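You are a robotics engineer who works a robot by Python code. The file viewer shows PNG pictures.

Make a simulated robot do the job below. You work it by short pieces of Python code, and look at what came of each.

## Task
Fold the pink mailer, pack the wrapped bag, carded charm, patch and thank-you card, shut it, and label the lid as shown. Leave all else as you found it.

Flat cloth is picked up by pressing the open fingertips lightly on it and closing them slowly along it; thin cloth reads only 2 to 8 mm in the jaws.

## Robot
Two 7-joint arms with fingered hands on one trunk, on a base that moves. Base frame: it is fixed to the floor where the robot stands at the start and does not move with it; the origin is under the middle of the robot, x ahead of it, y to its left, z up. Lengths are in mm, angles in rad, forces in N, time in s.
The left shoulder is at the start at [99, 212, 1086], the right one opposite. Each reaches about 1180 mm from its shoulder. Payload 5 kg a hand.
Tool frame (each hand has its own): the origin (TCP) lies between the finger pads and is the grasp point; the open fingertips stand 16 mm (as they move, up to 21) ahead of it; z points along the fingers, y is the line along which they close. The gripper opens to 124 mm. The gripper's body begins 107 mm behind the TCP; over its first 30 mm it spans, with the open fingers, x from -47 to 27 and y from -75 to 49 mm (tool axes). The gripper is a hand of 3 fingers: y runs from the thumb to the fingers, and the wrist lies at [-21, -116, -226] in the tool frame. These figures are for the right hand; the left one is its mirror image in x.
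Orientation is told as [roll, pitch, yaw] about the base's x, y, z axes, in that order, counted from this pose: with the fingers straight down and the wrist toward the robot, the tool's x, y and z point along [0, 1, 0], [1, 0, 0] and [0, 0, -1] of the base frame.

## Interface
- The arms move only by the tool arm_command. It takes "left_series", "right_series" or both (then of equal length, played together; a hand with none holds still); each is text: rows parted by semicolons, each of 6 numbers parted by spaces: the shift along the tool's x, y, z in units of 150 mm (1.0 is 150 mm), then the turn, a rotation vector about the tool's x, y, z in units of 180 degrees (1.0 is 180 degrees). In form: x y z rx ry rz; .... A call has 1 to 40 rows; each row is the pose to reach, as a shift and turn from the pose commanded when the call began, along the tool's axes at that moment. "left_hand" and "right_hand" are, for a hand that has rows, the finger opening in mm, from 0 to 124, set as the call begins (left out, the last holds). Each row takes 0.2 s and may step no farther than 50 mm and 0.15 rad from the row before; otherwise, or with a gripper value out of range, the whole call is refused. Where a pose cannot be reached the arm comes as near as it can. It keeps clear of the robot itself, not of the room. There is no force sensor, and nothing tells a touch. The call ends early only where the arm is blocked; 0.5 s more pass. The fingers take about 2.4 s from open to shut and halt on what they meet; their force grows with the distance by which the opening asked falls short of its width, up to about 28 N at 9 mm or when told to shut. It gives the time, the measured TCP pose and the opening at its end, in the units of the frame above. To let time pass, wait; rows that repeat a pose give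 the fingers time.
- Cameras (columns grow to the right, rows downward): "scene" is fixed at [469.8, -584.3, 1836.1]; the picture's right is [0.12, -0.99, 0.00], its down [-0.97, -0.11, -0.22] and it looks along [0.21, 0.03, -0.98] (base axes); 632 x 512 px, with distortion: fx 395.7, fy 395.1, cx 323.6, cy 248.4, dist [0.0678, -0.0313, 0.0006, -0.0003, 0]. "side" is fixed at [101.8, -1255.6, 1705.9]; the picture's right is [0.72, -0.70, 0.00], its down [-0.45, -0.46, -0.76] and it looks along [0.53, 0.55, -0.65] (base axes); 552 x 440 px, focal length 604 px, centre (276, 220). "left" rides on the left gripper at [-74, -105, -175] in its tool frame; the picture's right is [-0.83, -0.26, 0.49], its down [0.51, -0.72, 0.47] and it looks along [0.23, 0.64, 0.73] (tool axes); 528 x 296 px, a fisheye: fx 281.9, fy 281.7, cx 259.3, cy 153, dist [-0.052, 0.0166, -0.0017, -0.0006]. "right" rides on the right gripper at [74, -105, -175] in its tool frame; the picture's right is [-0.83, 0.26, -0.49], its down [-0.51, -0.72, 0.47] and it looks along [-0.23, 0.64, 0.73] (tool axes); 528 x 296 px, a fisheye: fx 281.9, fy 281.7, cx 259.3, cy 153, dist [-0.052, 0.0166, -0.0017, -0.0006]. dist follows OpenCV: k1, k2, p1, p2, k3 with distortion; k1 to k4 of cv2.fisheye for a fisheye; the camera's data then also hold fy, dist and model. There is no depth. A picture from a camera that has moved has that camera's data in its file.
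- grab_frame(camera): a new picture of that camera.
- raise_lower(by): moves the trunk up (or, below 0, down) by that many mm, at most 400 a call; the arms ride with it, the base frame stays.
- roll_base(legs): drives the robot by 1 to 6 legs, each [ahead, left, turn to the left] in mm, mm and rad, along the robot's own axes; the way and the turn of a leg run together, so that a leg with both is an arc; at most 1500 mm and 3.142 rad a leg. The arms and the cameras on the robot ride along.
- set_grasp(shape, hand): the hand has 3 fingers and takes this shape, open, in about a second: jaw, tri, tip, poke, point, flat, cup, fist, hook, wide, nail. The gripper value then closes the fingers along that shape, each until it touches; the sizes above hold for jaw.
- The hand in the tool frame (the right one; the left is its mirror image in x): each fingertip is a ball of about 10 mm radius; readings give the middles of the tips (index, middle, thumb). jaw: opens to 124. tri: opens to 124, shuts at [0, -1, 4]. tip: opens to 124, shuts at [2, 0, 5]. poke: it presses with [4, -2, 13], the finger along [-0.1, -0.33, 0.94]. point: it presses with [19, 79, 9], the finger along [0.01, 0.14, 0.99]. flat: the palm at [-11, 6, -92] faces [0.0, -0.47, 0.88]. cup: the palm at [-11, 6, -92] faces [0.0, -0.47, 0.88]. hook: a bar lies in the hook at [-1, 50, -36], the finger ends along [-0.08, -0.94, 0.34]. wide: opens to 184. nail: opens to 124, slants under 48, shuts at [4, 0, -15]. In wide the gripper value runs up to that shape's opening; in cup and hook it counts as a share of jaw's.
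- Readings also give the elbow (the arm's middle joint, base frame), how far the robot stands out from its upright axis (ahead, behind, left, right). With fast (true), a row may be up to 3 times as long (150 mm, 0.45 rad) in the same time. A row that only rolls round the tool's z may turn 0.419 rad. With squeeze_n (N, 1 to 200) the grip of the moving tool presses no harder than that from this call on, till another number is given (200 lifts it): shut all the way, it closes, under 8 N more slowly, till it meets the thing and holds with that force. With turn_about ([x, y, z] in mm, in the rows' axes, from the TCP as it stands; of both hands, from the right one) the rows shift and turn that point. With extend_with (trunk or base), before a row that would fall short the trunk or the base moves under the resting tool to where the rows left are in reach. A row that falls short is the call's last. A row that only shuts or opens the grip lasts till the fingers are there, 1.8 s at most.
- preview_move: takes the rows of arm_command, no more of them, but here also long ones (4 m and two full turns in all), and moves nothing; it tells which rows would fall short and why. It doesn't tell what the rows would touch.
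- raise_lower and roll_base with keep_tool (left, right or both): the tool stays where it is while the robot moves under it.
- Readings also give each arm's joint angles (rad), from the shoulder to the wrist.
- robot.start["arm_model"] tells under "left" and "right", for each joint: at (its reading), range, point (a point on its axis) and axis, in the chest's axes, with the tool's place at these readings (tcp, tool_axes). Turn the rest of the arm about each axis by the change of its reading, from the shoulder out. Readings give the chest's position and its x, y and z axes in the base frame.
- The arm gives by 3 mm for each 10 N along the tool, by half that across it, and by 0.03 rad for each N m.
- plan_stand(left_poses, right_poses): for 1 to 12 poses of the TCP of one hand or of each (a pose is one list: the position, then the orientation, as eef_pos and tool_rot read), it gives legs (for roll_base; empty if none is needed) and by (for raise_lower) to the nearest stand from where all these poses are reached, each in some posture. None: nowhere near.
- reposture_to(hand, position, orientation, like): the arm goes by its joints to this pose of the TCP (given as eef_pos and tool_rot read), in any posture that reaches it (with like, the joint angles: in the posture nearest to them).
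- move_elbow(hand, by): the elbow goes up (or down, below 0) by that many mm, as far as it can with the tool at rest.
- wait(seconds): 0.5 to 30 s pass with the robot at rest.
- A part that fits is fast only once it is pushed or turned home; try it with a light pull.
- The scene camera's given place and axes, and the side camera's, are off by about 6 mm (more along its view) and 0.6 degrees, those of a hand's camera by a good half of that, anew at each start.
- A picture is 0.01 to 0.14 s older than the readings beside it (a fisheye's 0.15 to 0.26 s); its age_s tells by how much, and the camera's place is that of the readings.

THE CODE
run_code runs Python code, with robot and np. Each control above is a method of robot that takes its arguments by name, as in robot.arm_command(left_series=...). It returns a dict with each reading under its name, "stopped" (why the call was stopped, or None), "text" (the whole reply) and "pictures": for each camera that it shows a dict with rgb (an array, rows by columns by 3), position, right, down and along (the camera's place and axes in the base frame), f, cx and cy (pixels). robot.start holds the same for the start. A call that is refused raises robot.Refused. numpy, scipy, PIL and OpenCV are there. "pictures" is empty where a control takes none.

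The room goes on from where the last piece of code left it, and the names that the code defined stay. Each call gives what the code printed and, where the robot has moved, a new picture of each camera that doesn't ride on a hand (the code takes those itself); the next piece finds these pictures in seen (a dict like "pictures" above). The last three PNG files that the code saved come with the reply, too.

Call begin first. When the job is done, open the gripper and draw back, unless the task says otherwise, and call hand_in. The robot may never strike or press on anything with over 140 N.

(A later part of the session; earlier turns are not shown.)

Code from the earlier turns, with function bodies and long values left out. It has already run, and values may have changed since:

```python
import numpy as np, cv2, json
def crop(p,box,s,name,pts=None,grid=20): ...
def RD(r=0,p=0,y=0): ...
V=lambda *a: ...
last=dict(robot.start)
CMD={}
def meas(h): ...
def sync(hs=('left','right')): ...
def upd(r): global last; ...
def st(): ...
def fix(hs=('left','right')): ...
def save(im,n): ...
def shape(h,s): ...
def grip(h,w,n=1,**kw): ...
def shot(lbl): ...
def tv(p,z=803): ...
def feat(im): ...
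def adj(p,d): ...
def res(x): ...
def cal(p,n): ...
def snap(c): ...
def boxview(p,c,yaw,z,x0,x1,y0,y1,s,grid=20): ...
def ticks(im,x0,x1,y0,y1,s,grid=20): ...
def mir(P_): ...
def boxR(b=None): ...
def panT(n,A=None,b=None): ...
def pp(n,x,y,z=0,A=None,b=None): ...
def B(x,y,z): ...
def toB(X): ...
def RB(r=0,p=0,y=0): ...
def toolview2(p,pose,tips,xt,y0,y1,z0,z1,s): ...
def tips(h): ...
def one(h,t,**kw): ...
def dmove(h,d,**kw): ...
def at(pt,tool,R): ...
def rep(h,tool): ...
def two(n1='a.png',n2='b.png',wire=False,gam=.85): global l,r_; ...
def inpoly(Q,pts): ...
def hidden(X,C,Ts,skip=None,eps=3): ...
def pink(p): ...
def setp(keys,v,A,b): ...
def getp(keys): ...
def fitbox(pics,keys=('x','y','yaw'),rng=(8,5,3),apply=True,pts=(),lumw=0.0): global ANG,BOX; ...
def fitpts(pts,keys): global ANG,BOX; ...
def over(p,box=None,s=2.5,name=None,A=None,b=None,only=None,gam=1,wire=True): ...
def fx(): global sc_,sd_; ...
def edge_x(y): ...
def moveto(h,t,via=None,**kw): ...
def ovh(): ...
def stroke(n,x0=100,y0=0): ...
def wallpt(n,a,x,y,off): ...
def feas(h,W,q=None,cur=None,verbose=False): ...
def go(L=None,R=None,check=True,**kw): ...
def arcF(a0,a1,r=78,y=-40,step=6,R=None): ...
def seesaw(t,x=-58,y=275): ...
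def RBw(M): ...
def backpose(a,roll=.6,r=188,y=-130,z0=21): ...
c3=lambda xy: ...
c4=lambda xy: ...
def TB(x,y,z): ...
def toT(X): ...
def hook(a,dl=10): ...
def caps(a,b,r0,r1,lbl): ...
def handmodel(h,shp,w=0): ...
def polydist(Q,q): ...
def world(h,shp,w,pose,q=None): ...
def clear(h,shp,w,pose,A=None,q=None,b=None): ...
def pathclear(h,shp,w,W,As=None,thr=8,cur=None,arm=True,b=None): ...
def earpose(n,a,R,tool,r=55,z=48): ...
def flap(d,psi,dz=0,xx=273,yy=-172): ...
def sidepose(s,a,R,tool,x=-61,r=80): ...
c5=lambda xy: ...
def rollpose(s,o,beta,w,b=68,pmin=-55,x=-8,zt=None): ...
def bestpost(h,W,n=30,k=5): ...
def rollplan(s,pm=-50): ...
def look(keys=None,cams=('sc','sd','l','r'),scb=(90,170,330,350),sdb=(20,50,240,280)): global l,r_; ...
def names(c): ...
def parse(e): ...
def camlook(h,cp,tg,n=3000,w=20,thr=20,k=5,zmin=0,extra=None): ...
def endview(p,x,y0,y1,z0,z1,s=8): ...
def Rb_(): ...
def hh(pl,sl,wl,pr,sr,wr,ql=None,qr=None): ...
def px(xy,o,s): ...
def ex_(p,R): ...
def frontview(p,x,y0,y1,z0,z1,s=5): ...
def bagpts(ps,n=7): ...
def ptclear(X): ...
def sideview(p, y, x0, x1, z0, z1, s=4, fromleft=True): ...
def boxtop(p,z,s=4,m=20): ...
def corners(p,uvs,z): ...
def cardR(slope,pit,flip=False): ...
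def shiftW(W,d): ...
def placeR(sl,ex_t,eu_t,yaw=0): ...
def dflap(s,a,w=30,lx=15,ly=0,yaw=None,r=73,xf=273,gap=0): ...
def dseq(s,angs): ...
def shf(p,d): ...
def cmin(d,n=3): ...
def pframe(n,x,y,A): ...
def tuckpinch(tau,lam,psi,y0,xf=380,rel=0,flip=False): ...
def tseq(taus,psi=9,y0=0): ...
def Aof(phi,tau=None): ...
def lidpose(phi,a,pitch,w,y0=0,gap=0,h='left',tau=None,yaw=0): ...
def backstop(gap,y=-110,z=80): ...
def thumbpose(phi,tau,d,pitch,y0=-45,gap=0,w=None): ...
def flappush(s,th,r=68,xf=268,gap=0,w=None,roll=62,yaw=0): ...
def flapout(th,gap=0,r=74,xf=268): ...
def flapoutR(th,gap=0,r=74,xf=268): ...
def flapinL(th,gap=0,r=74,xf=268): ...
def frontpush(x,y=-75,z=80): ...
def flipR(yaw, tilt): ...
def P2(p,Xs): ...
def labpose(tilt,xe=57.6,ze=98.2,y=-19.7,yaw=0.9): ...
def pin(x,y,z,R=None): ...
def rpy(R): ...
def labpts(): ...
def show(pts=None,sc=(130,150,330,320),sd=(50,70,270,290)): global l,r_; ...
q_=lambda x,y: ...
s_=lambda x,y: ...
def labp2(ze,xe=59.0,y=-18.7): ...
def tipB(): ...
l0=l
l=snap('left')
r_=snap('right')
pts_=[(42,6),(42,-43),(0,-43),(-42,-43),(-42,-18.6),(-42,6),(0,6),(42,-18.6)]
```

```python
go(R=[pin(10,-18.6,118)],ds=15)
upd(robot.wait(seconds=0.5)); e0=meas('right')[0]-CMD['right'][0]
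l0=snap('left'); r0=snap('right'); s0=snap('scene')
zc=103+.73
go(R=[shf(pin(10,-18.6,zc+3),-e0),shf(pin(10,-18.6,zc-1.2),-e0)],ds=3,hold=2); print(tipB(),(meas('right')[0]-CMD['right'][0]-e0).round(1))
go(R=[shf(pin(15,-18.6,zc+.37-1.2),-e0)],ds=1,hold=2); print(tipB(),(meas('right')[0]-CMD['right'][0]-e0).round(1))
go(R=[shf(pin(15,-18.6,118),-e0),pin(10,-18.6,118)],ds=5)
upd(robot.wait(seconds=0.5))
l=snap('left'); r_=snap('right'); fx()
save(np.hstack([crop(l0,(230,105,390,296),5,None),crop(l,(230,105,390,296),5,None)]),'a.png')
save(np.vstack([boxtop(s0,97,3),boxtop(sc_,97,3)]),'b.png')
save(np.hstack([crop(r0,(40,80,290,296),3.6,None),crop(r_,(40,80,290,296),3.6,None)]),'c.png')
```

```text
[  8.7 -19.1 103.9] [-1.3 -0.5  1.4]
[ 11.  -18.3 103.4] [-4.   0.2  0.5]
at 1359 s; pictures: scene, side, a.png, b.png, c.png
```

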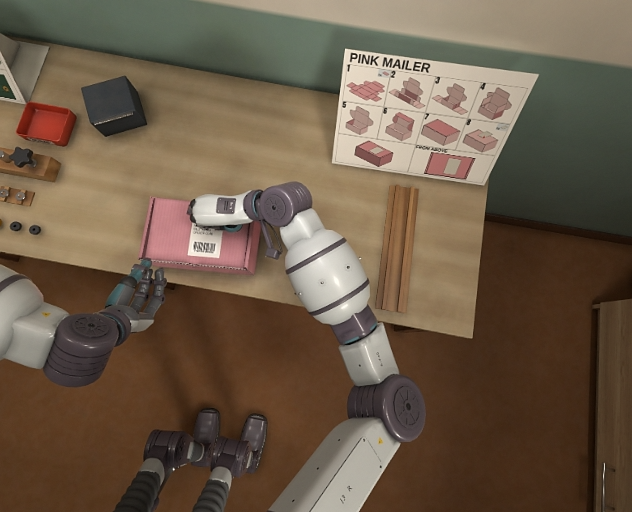

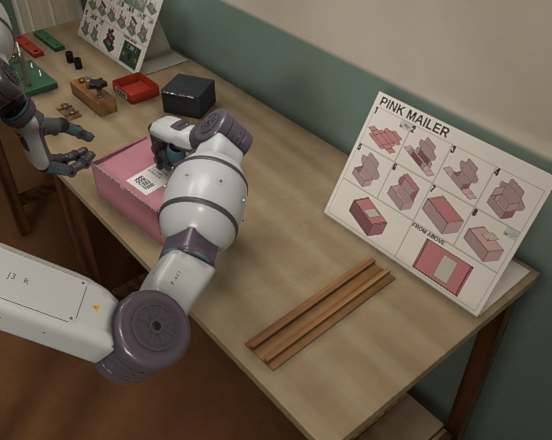

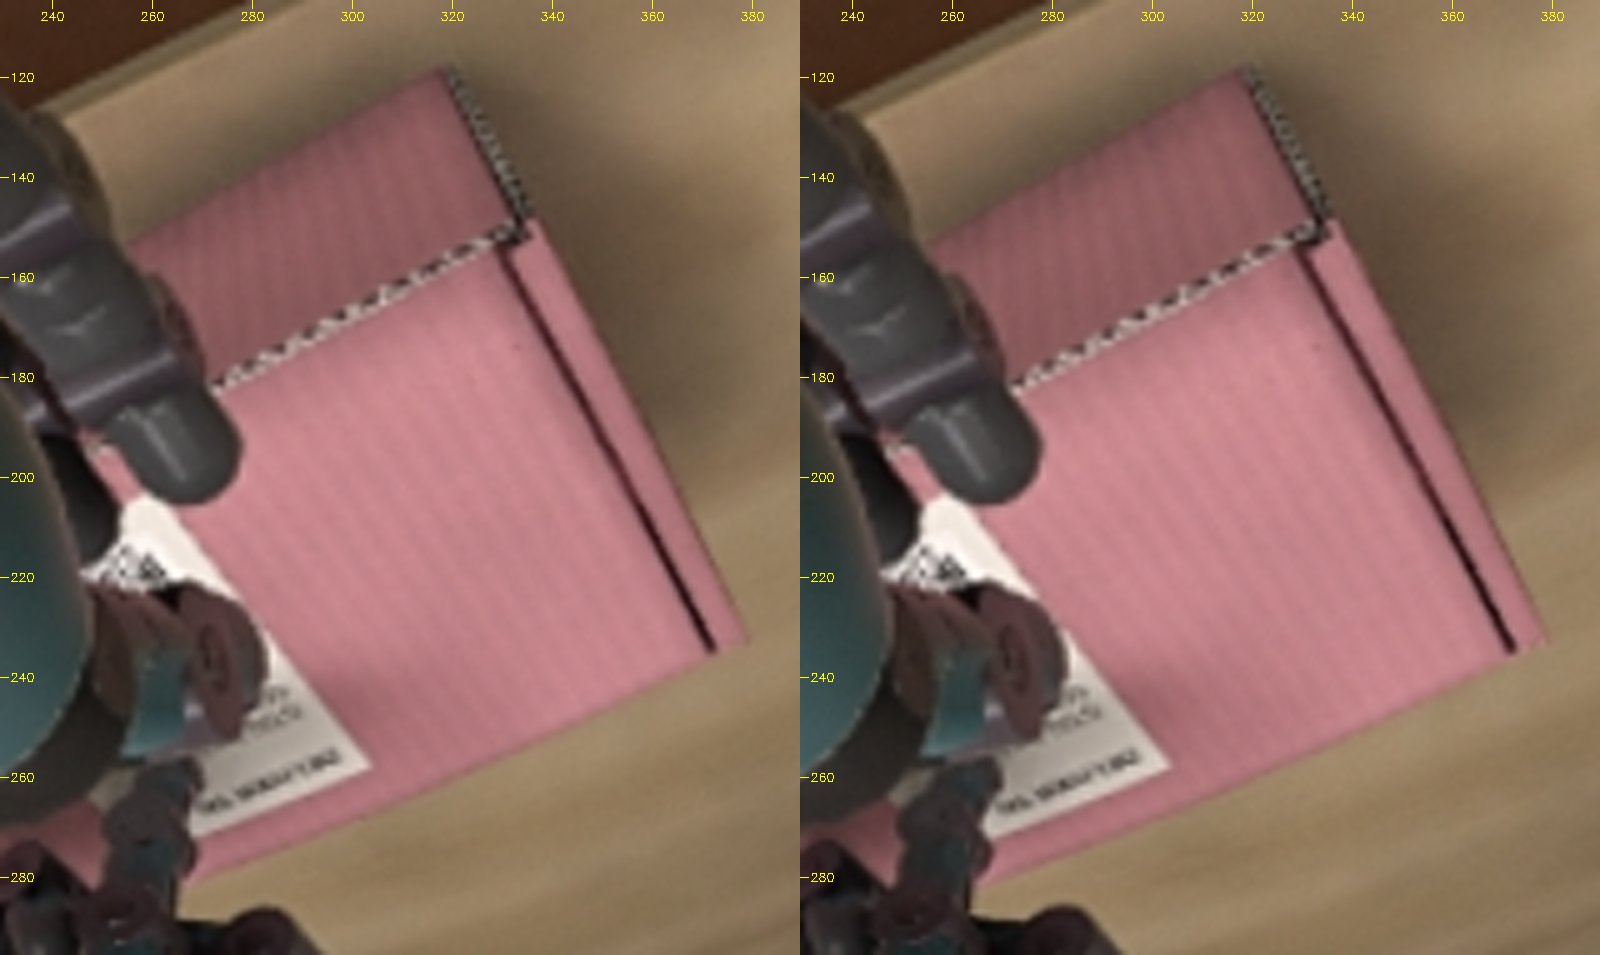

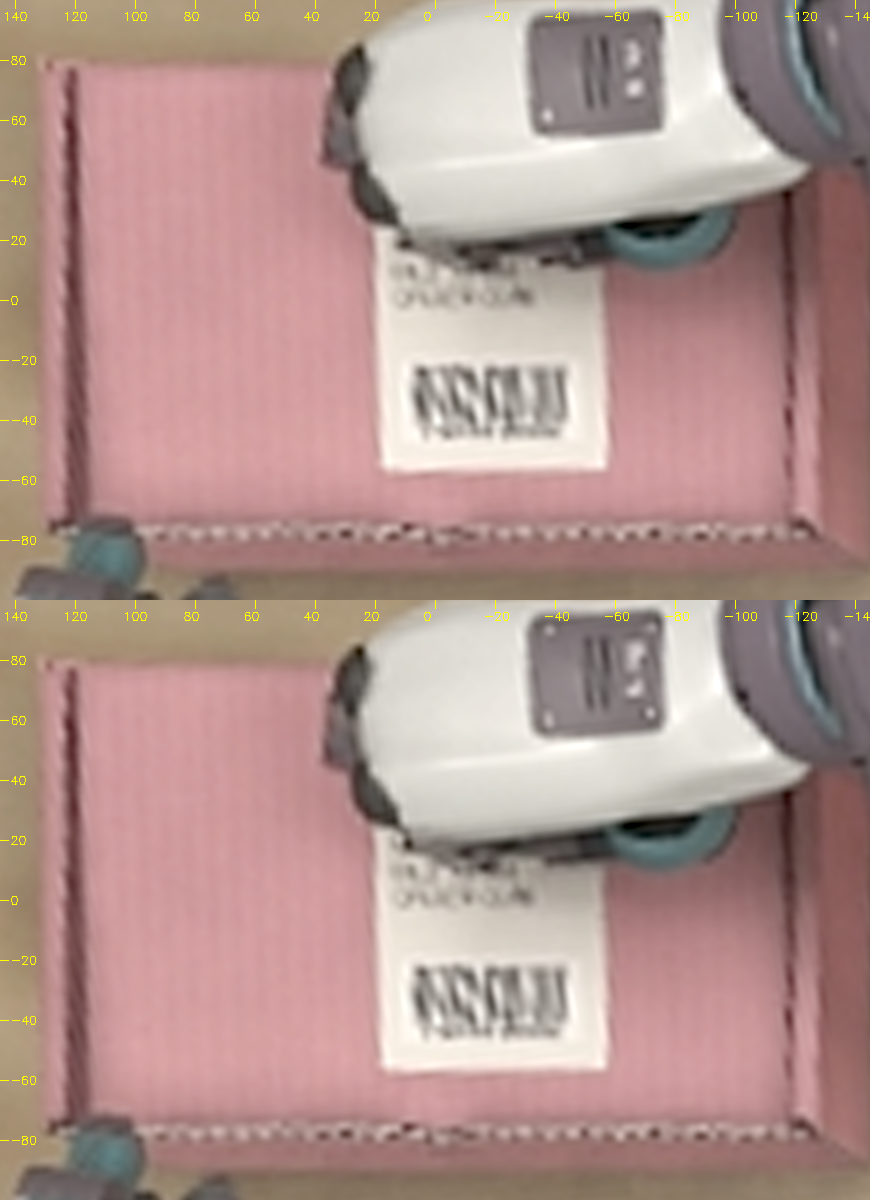

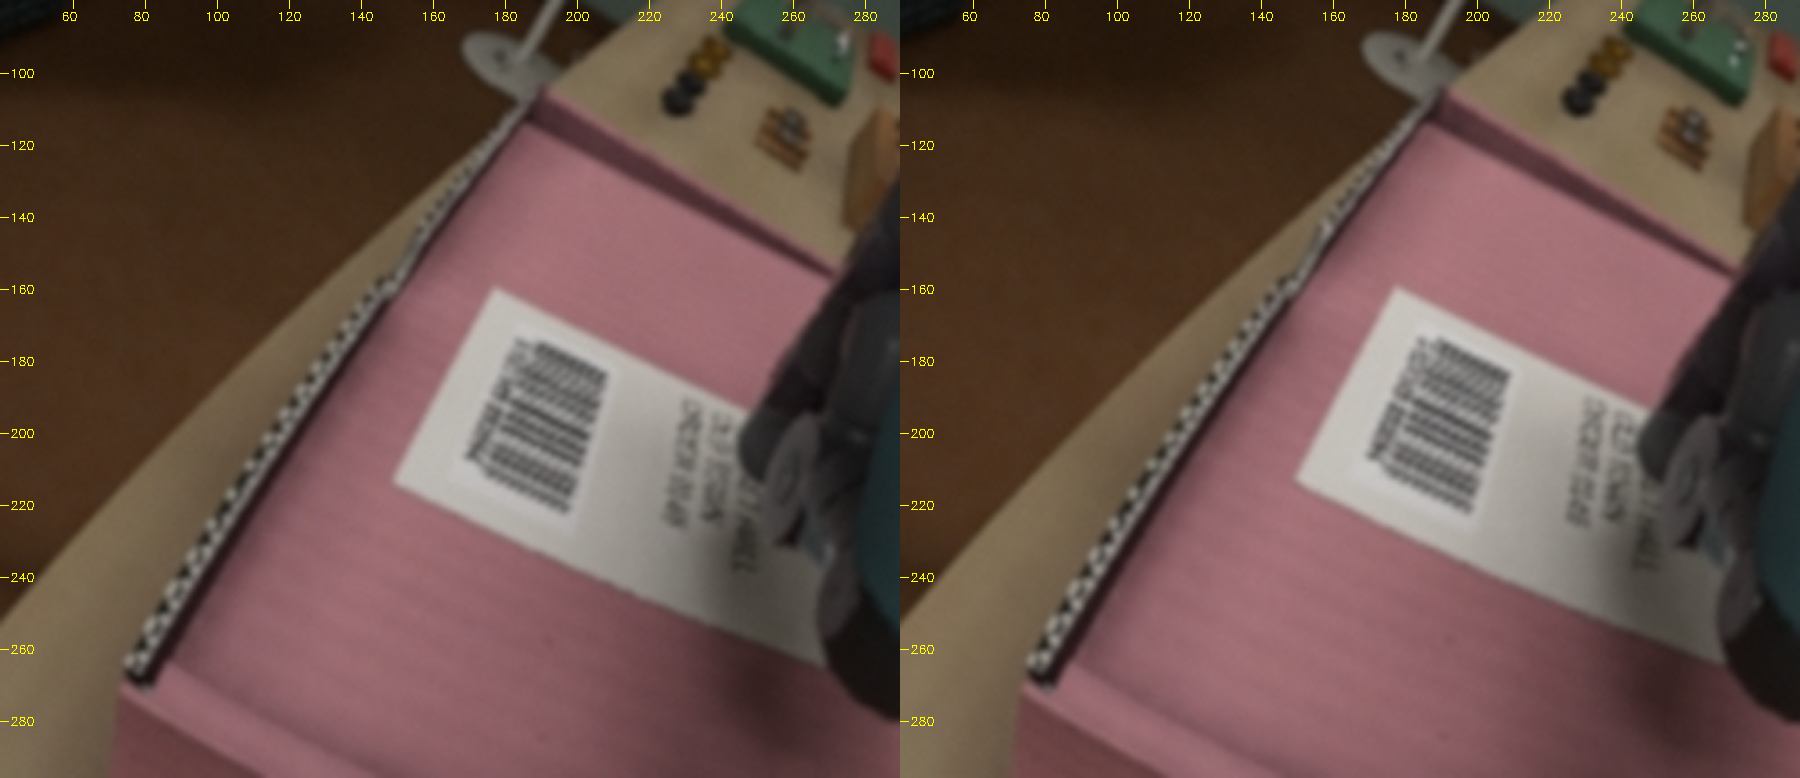

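```python
e0=meas('right')[0]-CMD['right'][0]
go(R=[shf(pin(10,-18.6,zc+3),-e0),shf(pin(10,-18.6,zc-1.2),-e0)],ds=3,hold=2); print(tipB(),(meas('right')[0]-CMD['right'][0]-e0).round(1))
for x in (16,22):
    go(R=[shf(pin(x,-18.6,103+.073*x-1.2),-e0)],ds=1,hold=2); print(tipB(),(meas('right')[0]-CMD['right'][0]-e0).round(1))
go(R=[shf(pin(22,-18.6,118),-e0),pin(10,-18.6,118)],ds=5)
upd(robot.wait(seconds=0.5))
l=snap('left'); r_=snap('right'); fx()
save(np.hstack([crop(l0,(230,105,390,296),5,None),crop(l,(230,105,390,296),5,None)]),'a.png')
save(np.vstack([boxtop(s0,97,3),boxtop(sc_,97,3)]),'b.png')
save(np.hstack([crop(r0,(40,80,290,296),3.6,None),crop(r_,(40,80,290,296),3.6,None)]),'c.png')
```

```text
[  8.4 -18.1 105.7] [-1.6  0.4  3.2]
[ 14.8 -17.8 105.2] [-2.1  0.1  1.7]
[ 22.2 -20.6 105.4] [-0.  -0.5  2.4]
at 1367 s; pictures: scene, side, a.png, b.png, c.png
```

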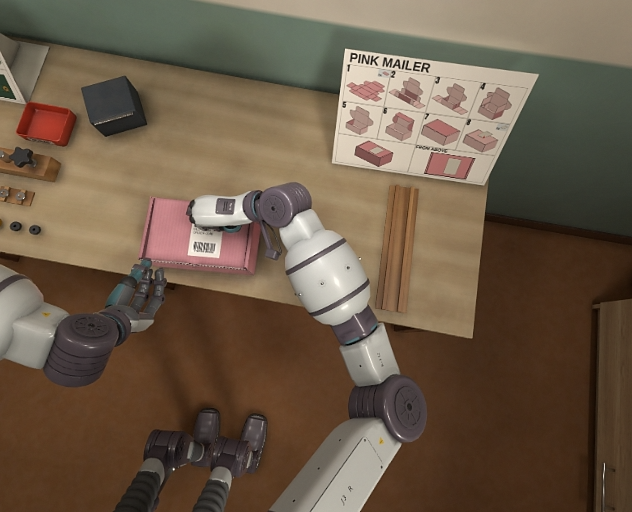

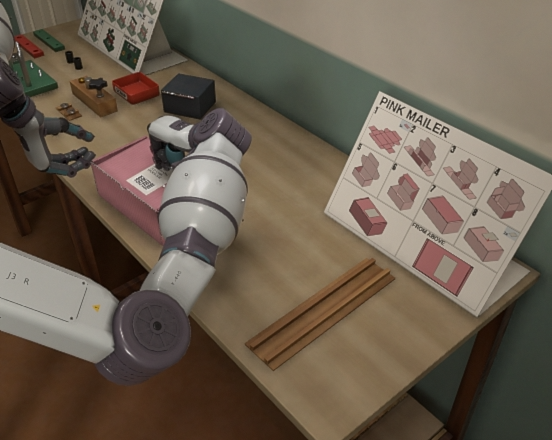

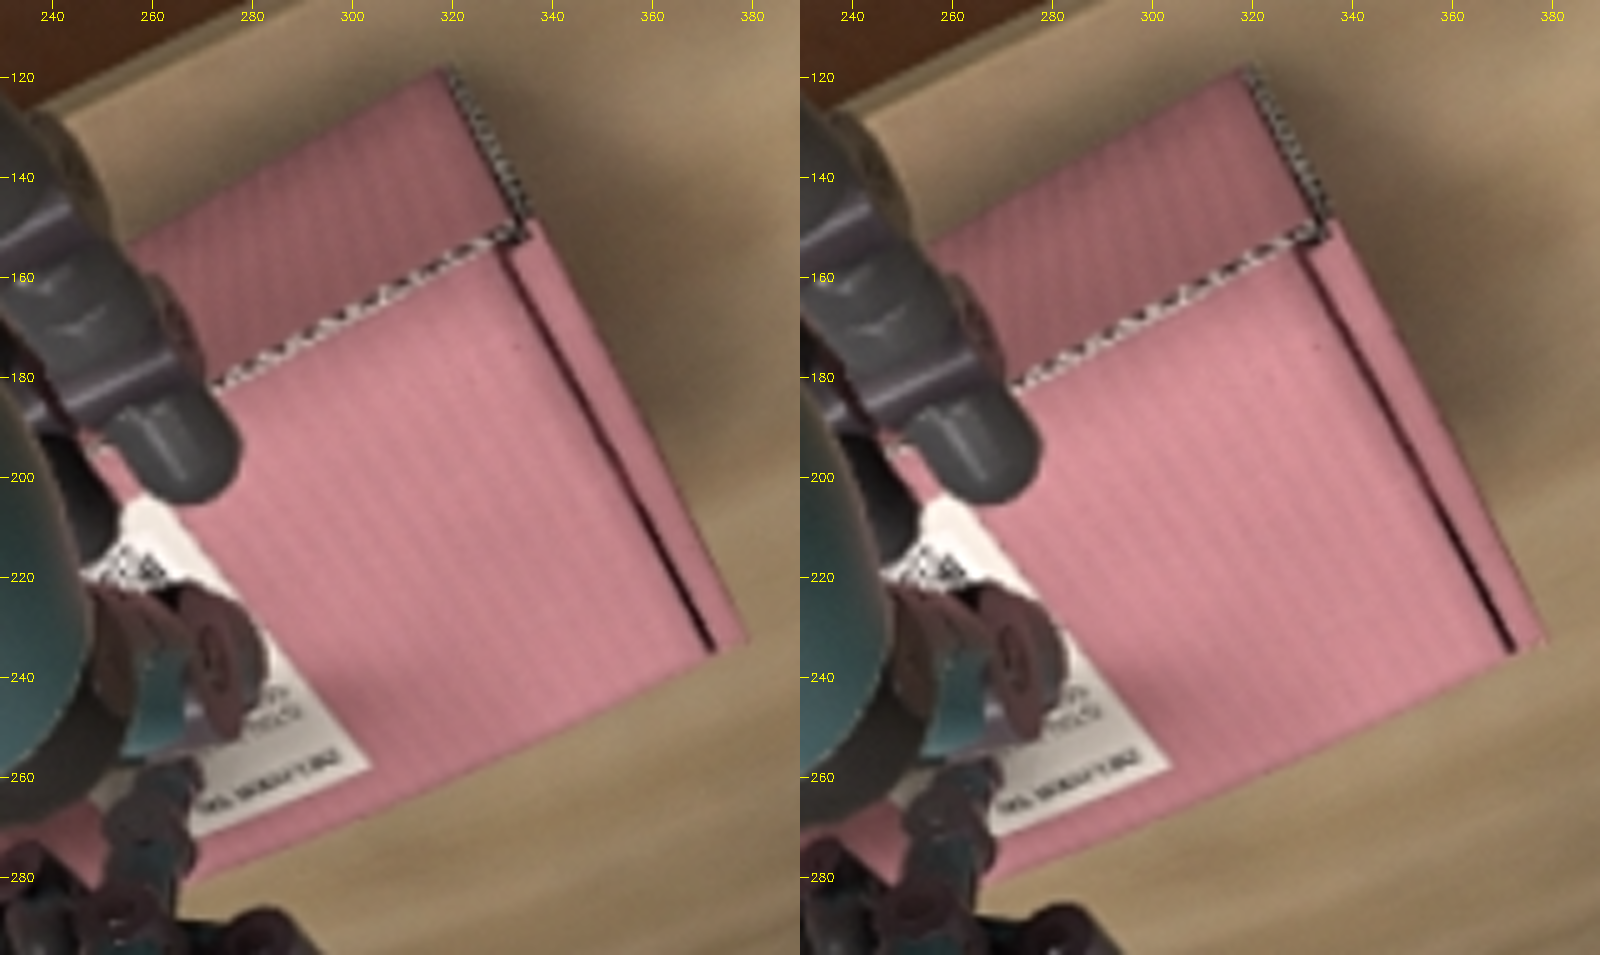

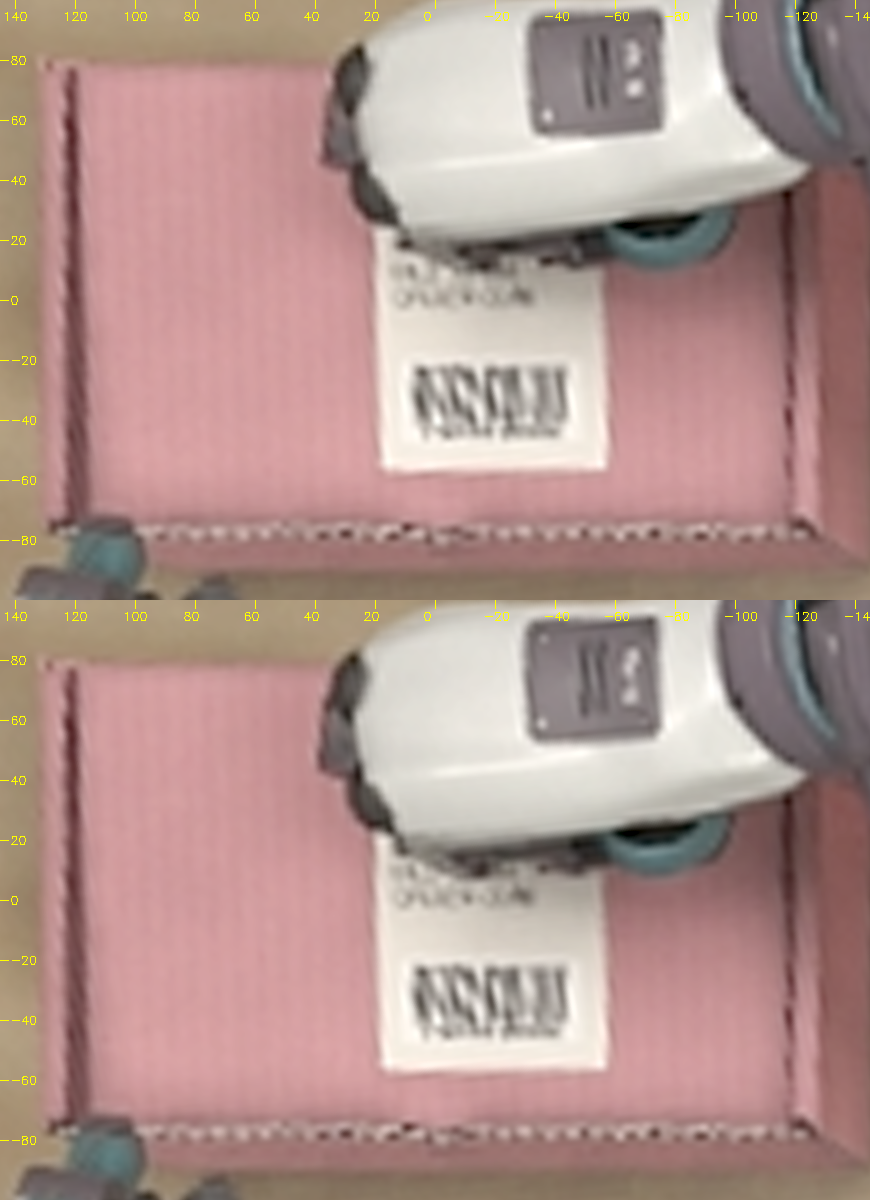

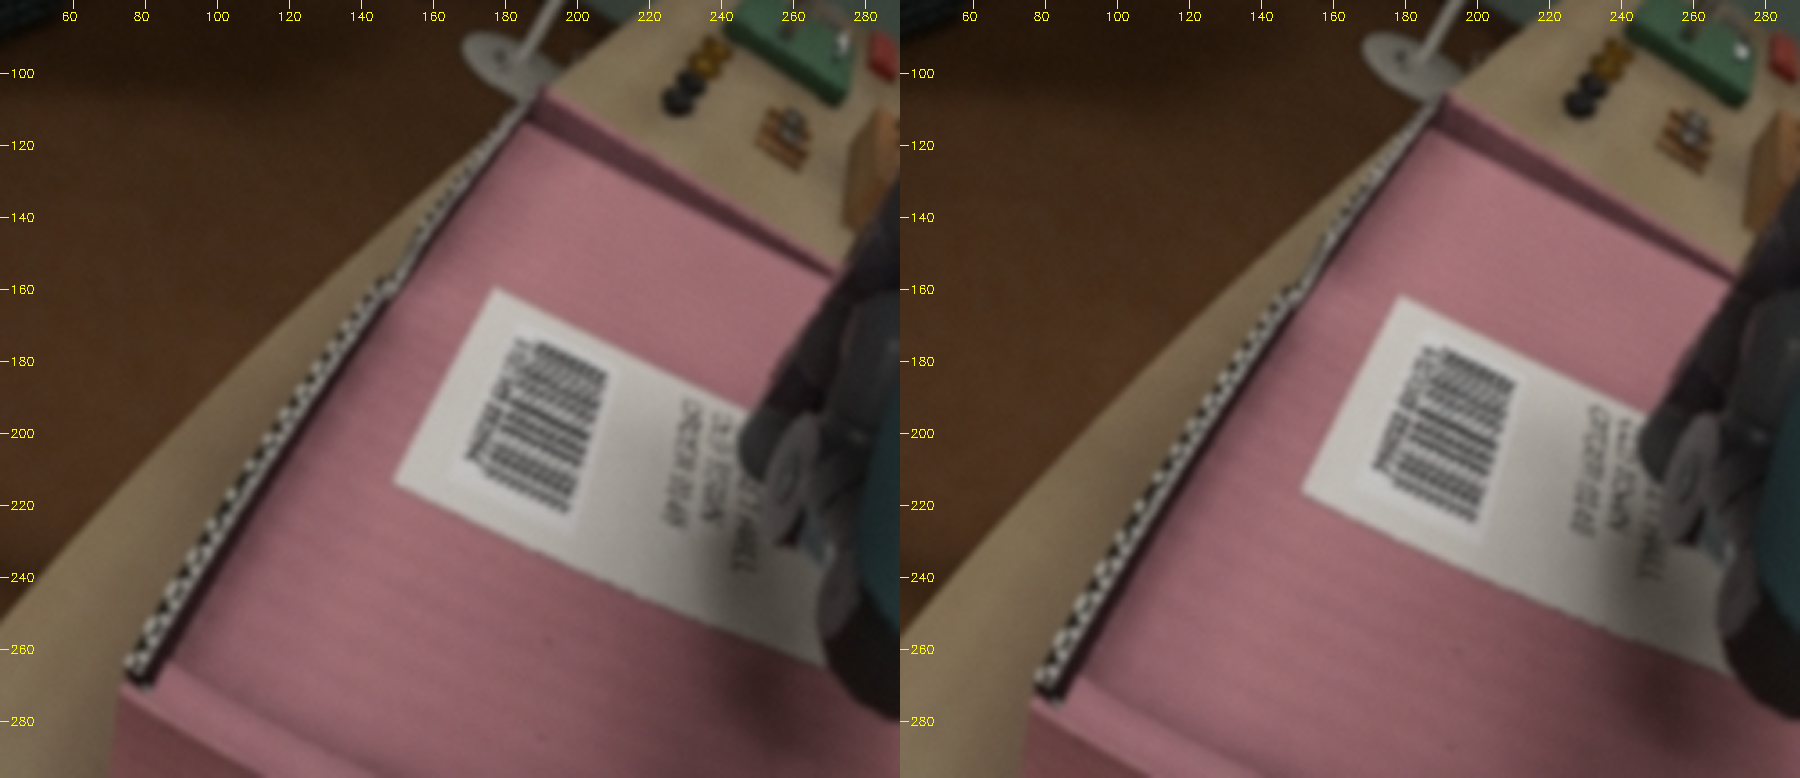

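```python
go(R=[pin(10,-12,112)],ds=5)
upd(robot.wait(seconds=0.5)); fix(['right']); upd(robot.wait(seconds=0.5)); print(tipB(),(meas('right')[0]-CMD['right'][0]).round(1))
go(R=[pin(10,-12,zc+2),pin(10,-12,zc-2.0)],ds=2,hold=3); print(tipB(),(meas('right')[0]-CMD['right'][0]).round(1),last['right_fingertips'][0])
l1=snap('left')
go(R=[pin(10,-22,zc-2.0)],ds=1,hold=3); print(tipB(),(meas('right')[0]-CMD['right'][0]).round(1),last['right_fingertips'][0])
l2=snap('left')
go(R=[pin(10,-22,118),pin(10,-18.6,118)],ds=5)
upd(robot.wait(seconds=0.5))
l=snap('left'); r_=snap('right'); fx()
save(np.hstack([crop(p_,(230,105,390,296),4,None) for p_ in (l1,l2,l)]),'a.png')
save(np.vstack([boxtop(s0,97,3),boxtop(sc_,97,3)]),'b.png')
```

```text
[ 10.  -12.6 111.1] [-0.  -0.5 -0.9]
[ 11.5 -11.4 103.2] [ 1.5 -0.2  0.8] [4.0, 1.7, 3.8]
[  9.2 -22.3 104.3] [0.3 1.8 2.6] [5.1, -0.2, 3.0]
at 1376 s; pictures: scene, side, a.png, b.png
```

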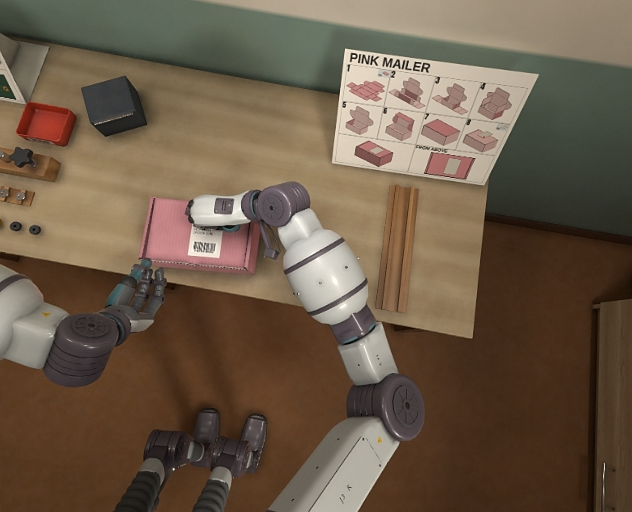

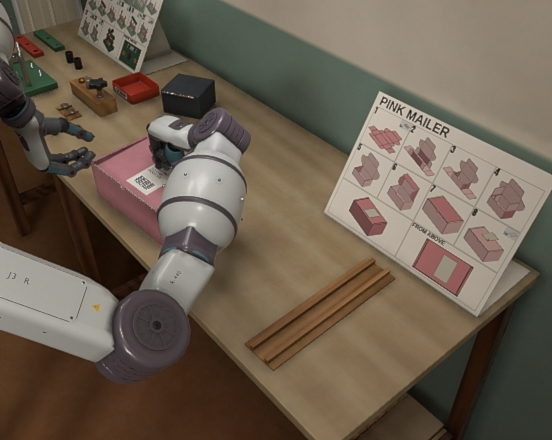

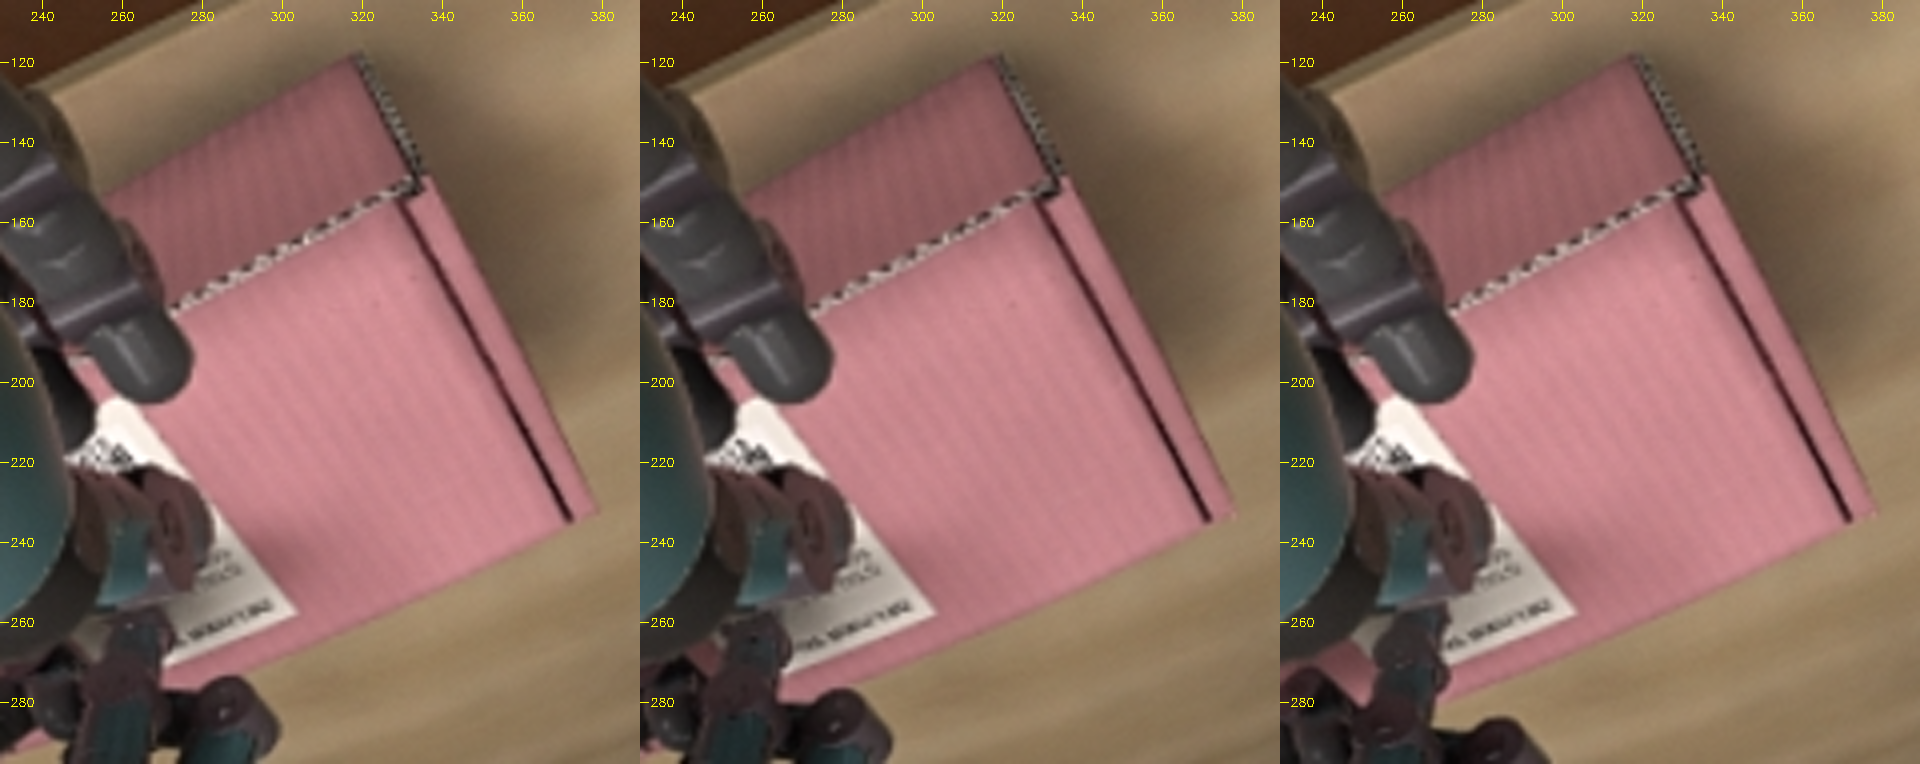

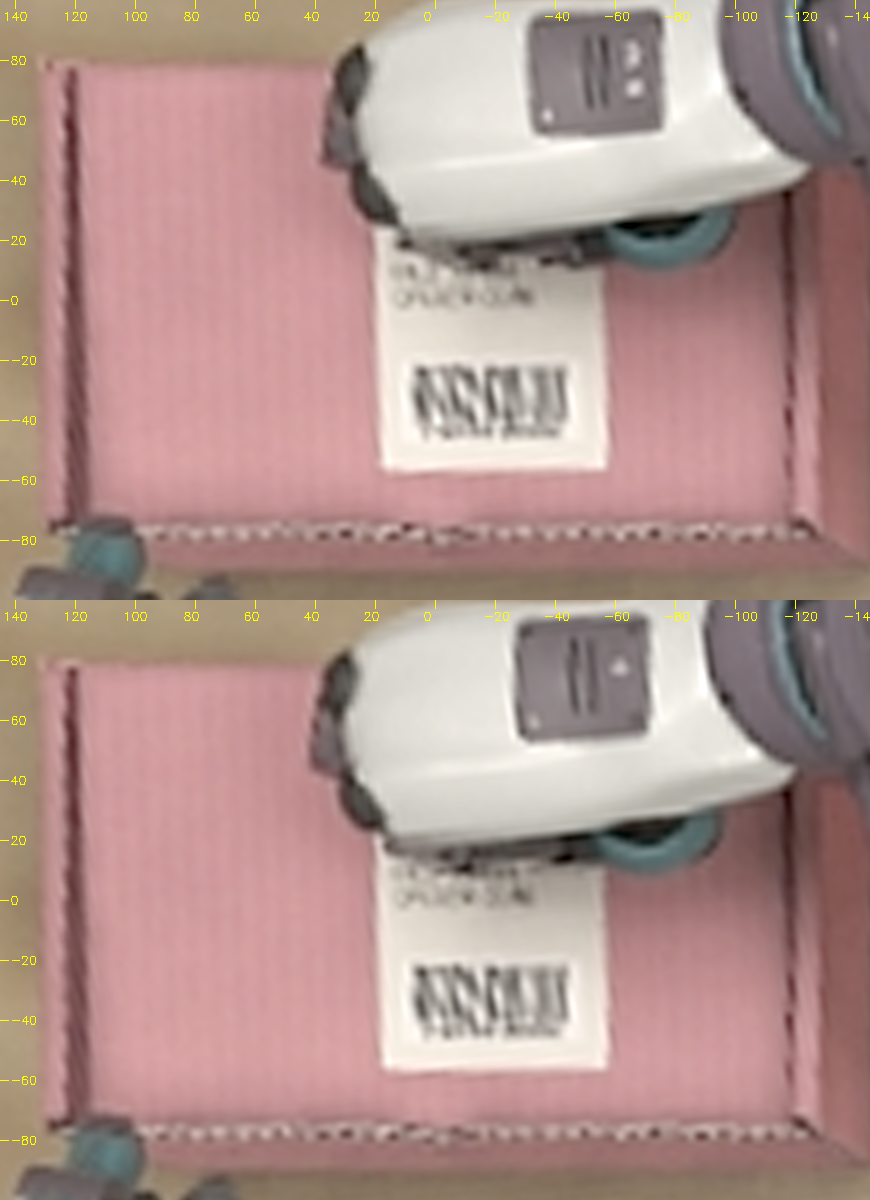

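```python
sync()
go(R=[shf(CMD['right'],V(0,0,70)),(V(640,-600,1030),RD(0,-35,65))],L=[shf(CMD['left'],V(-10,40,40)),shf(CMD['left'],V(-30,110,70))],lh=90)
shape('right','jaw'); sync()
upd(robot.wait(seconds=2.0)); st()
fx(); l=snap('left'); r_=snap('right')
save(boxtop(sc_,96,5),'a.png')
a=crop(sd_,(60,90,260,270),5,'b.png')
save(np.vstack([crop(l,(0,0,528,296),2.2,None),crop(r_,(0,0,528,296),2.2,None)]),'c.png')
```

```text
infeasible left waypoint 1 [2.13, 0.8, -1.84, 2.51, 1.05, -1.47, -1.31]
Traceback (most recent call last):
  File "code260", line 2, in <module>
    go(R=[shf(CMD['right'],V(0,0,70)),(V(640,-600,1030),RD(0,-35,65))],L=[shf(CMD['left'],V(-10,40,40)),shf(CMD['left'],V(-30,110,70))],lh=90)
    ~~^^^^^^^^^^^^^^^^^^^^^^^^^^^^^^^^^^^^^^^^^^^^^^^^^^^^^^^^^^^^^^^^^^^^^^^^^^^^^^^^^^^^^^^^^^^^^^^^^^^^^^^^^^^^^^^^^^^^^^^^^^^^^^^^^^^^^^^^
  File "code35", line 17, in go
    if w is not None and not feas(h,w): raise RuntimeError('not moved')
                                        ^^^^^^^^^^^^^^^^^^^^^^^^^^^^^^^
RuntimeError: not moved
at 1376 s; pictures: none, as the robot has not moved
```

```python
go(R=[shf(CMD['right'],V(0,0,70)),(V(640,-600,1030),RD(0,-35,65))])
shape('right','jaw'); sync()
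for d in [V(-10,40,40),V(0,40,80),V(20,30,100),V(0,0,100),V(-30,-20,80),V(20,60,100)]:
    print(d,feas('left',[shf(CMD['left'],d)]))
st()
```

```text
[-10.  40.  40.] True
[ 0. 40. 80.] True
[ 20.  30. 100.] True
[  0.   0. 100.] True
[-30. -20.  80.] True
[ 20.  60. 100.] True
left [ 564.8 -202.7  993.5] [   4.8   64.5 -173.6] w 13.7 jaw err [0. 0. 0.] 0.0
right [ 638.7 -599.4 1029.9] [ -0.2 -34.8  65. ] w 117.1 jaw err [0. 0. 0.] 0.0
t 1380.2 stopped None
at 1380 s; pictures: scene, side
```

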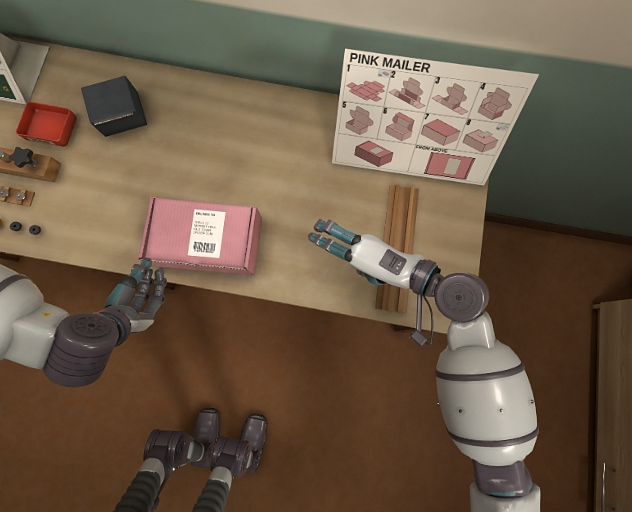

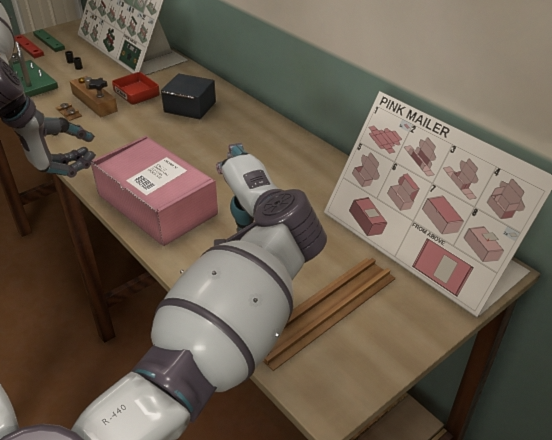

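```python
go(L=[shf(CMD['left'],V(0,50,100))])
grip('left',110,n=3)
upd(robot.wait(seconds=3.0)); st()
fx(); l=snap('left'); r_=snap('right')
save(np.hstack([cv2.resize(boxtop(sc_,96,4),None,fx=.9,fy=.9),crop(sc_,(410,135,490,190),13,None,grid=0)[:720][:, :900]]) if False else boxtop(sc_,96,4),'a.png')
st0=robot.start['pictures']
save(np.vstack([np.hstack([st0['scene']['rgb'],sc_['rgb']]),np.hstack([cv2.resize(st0['side']['rgb'],(632,504)),cv2.resize(sd_['rgb'],(632,504))])]),'b.png')
save(np.vstack([crop(l,(0,0,528,296),2.2,None),crop(r_,(0,0,528,296),2.2,None)]),'c.png')
```

```text
left [ 562.8 -154.7 1093.1] [   4.9   64.6 -173.4] w 110.1 jaw err [-2.  -2.  -0.4] 0.2
right [ 639.3 -599.9 1027.5] [ -0.2 -34.8  65. ] w 120.9 jaw err [ 0.6 -0.5 -2.4] 0.0
t 1386.9 stopped None
at 1387 s; pictures: scene, side, a.png, b.png, c.png
```

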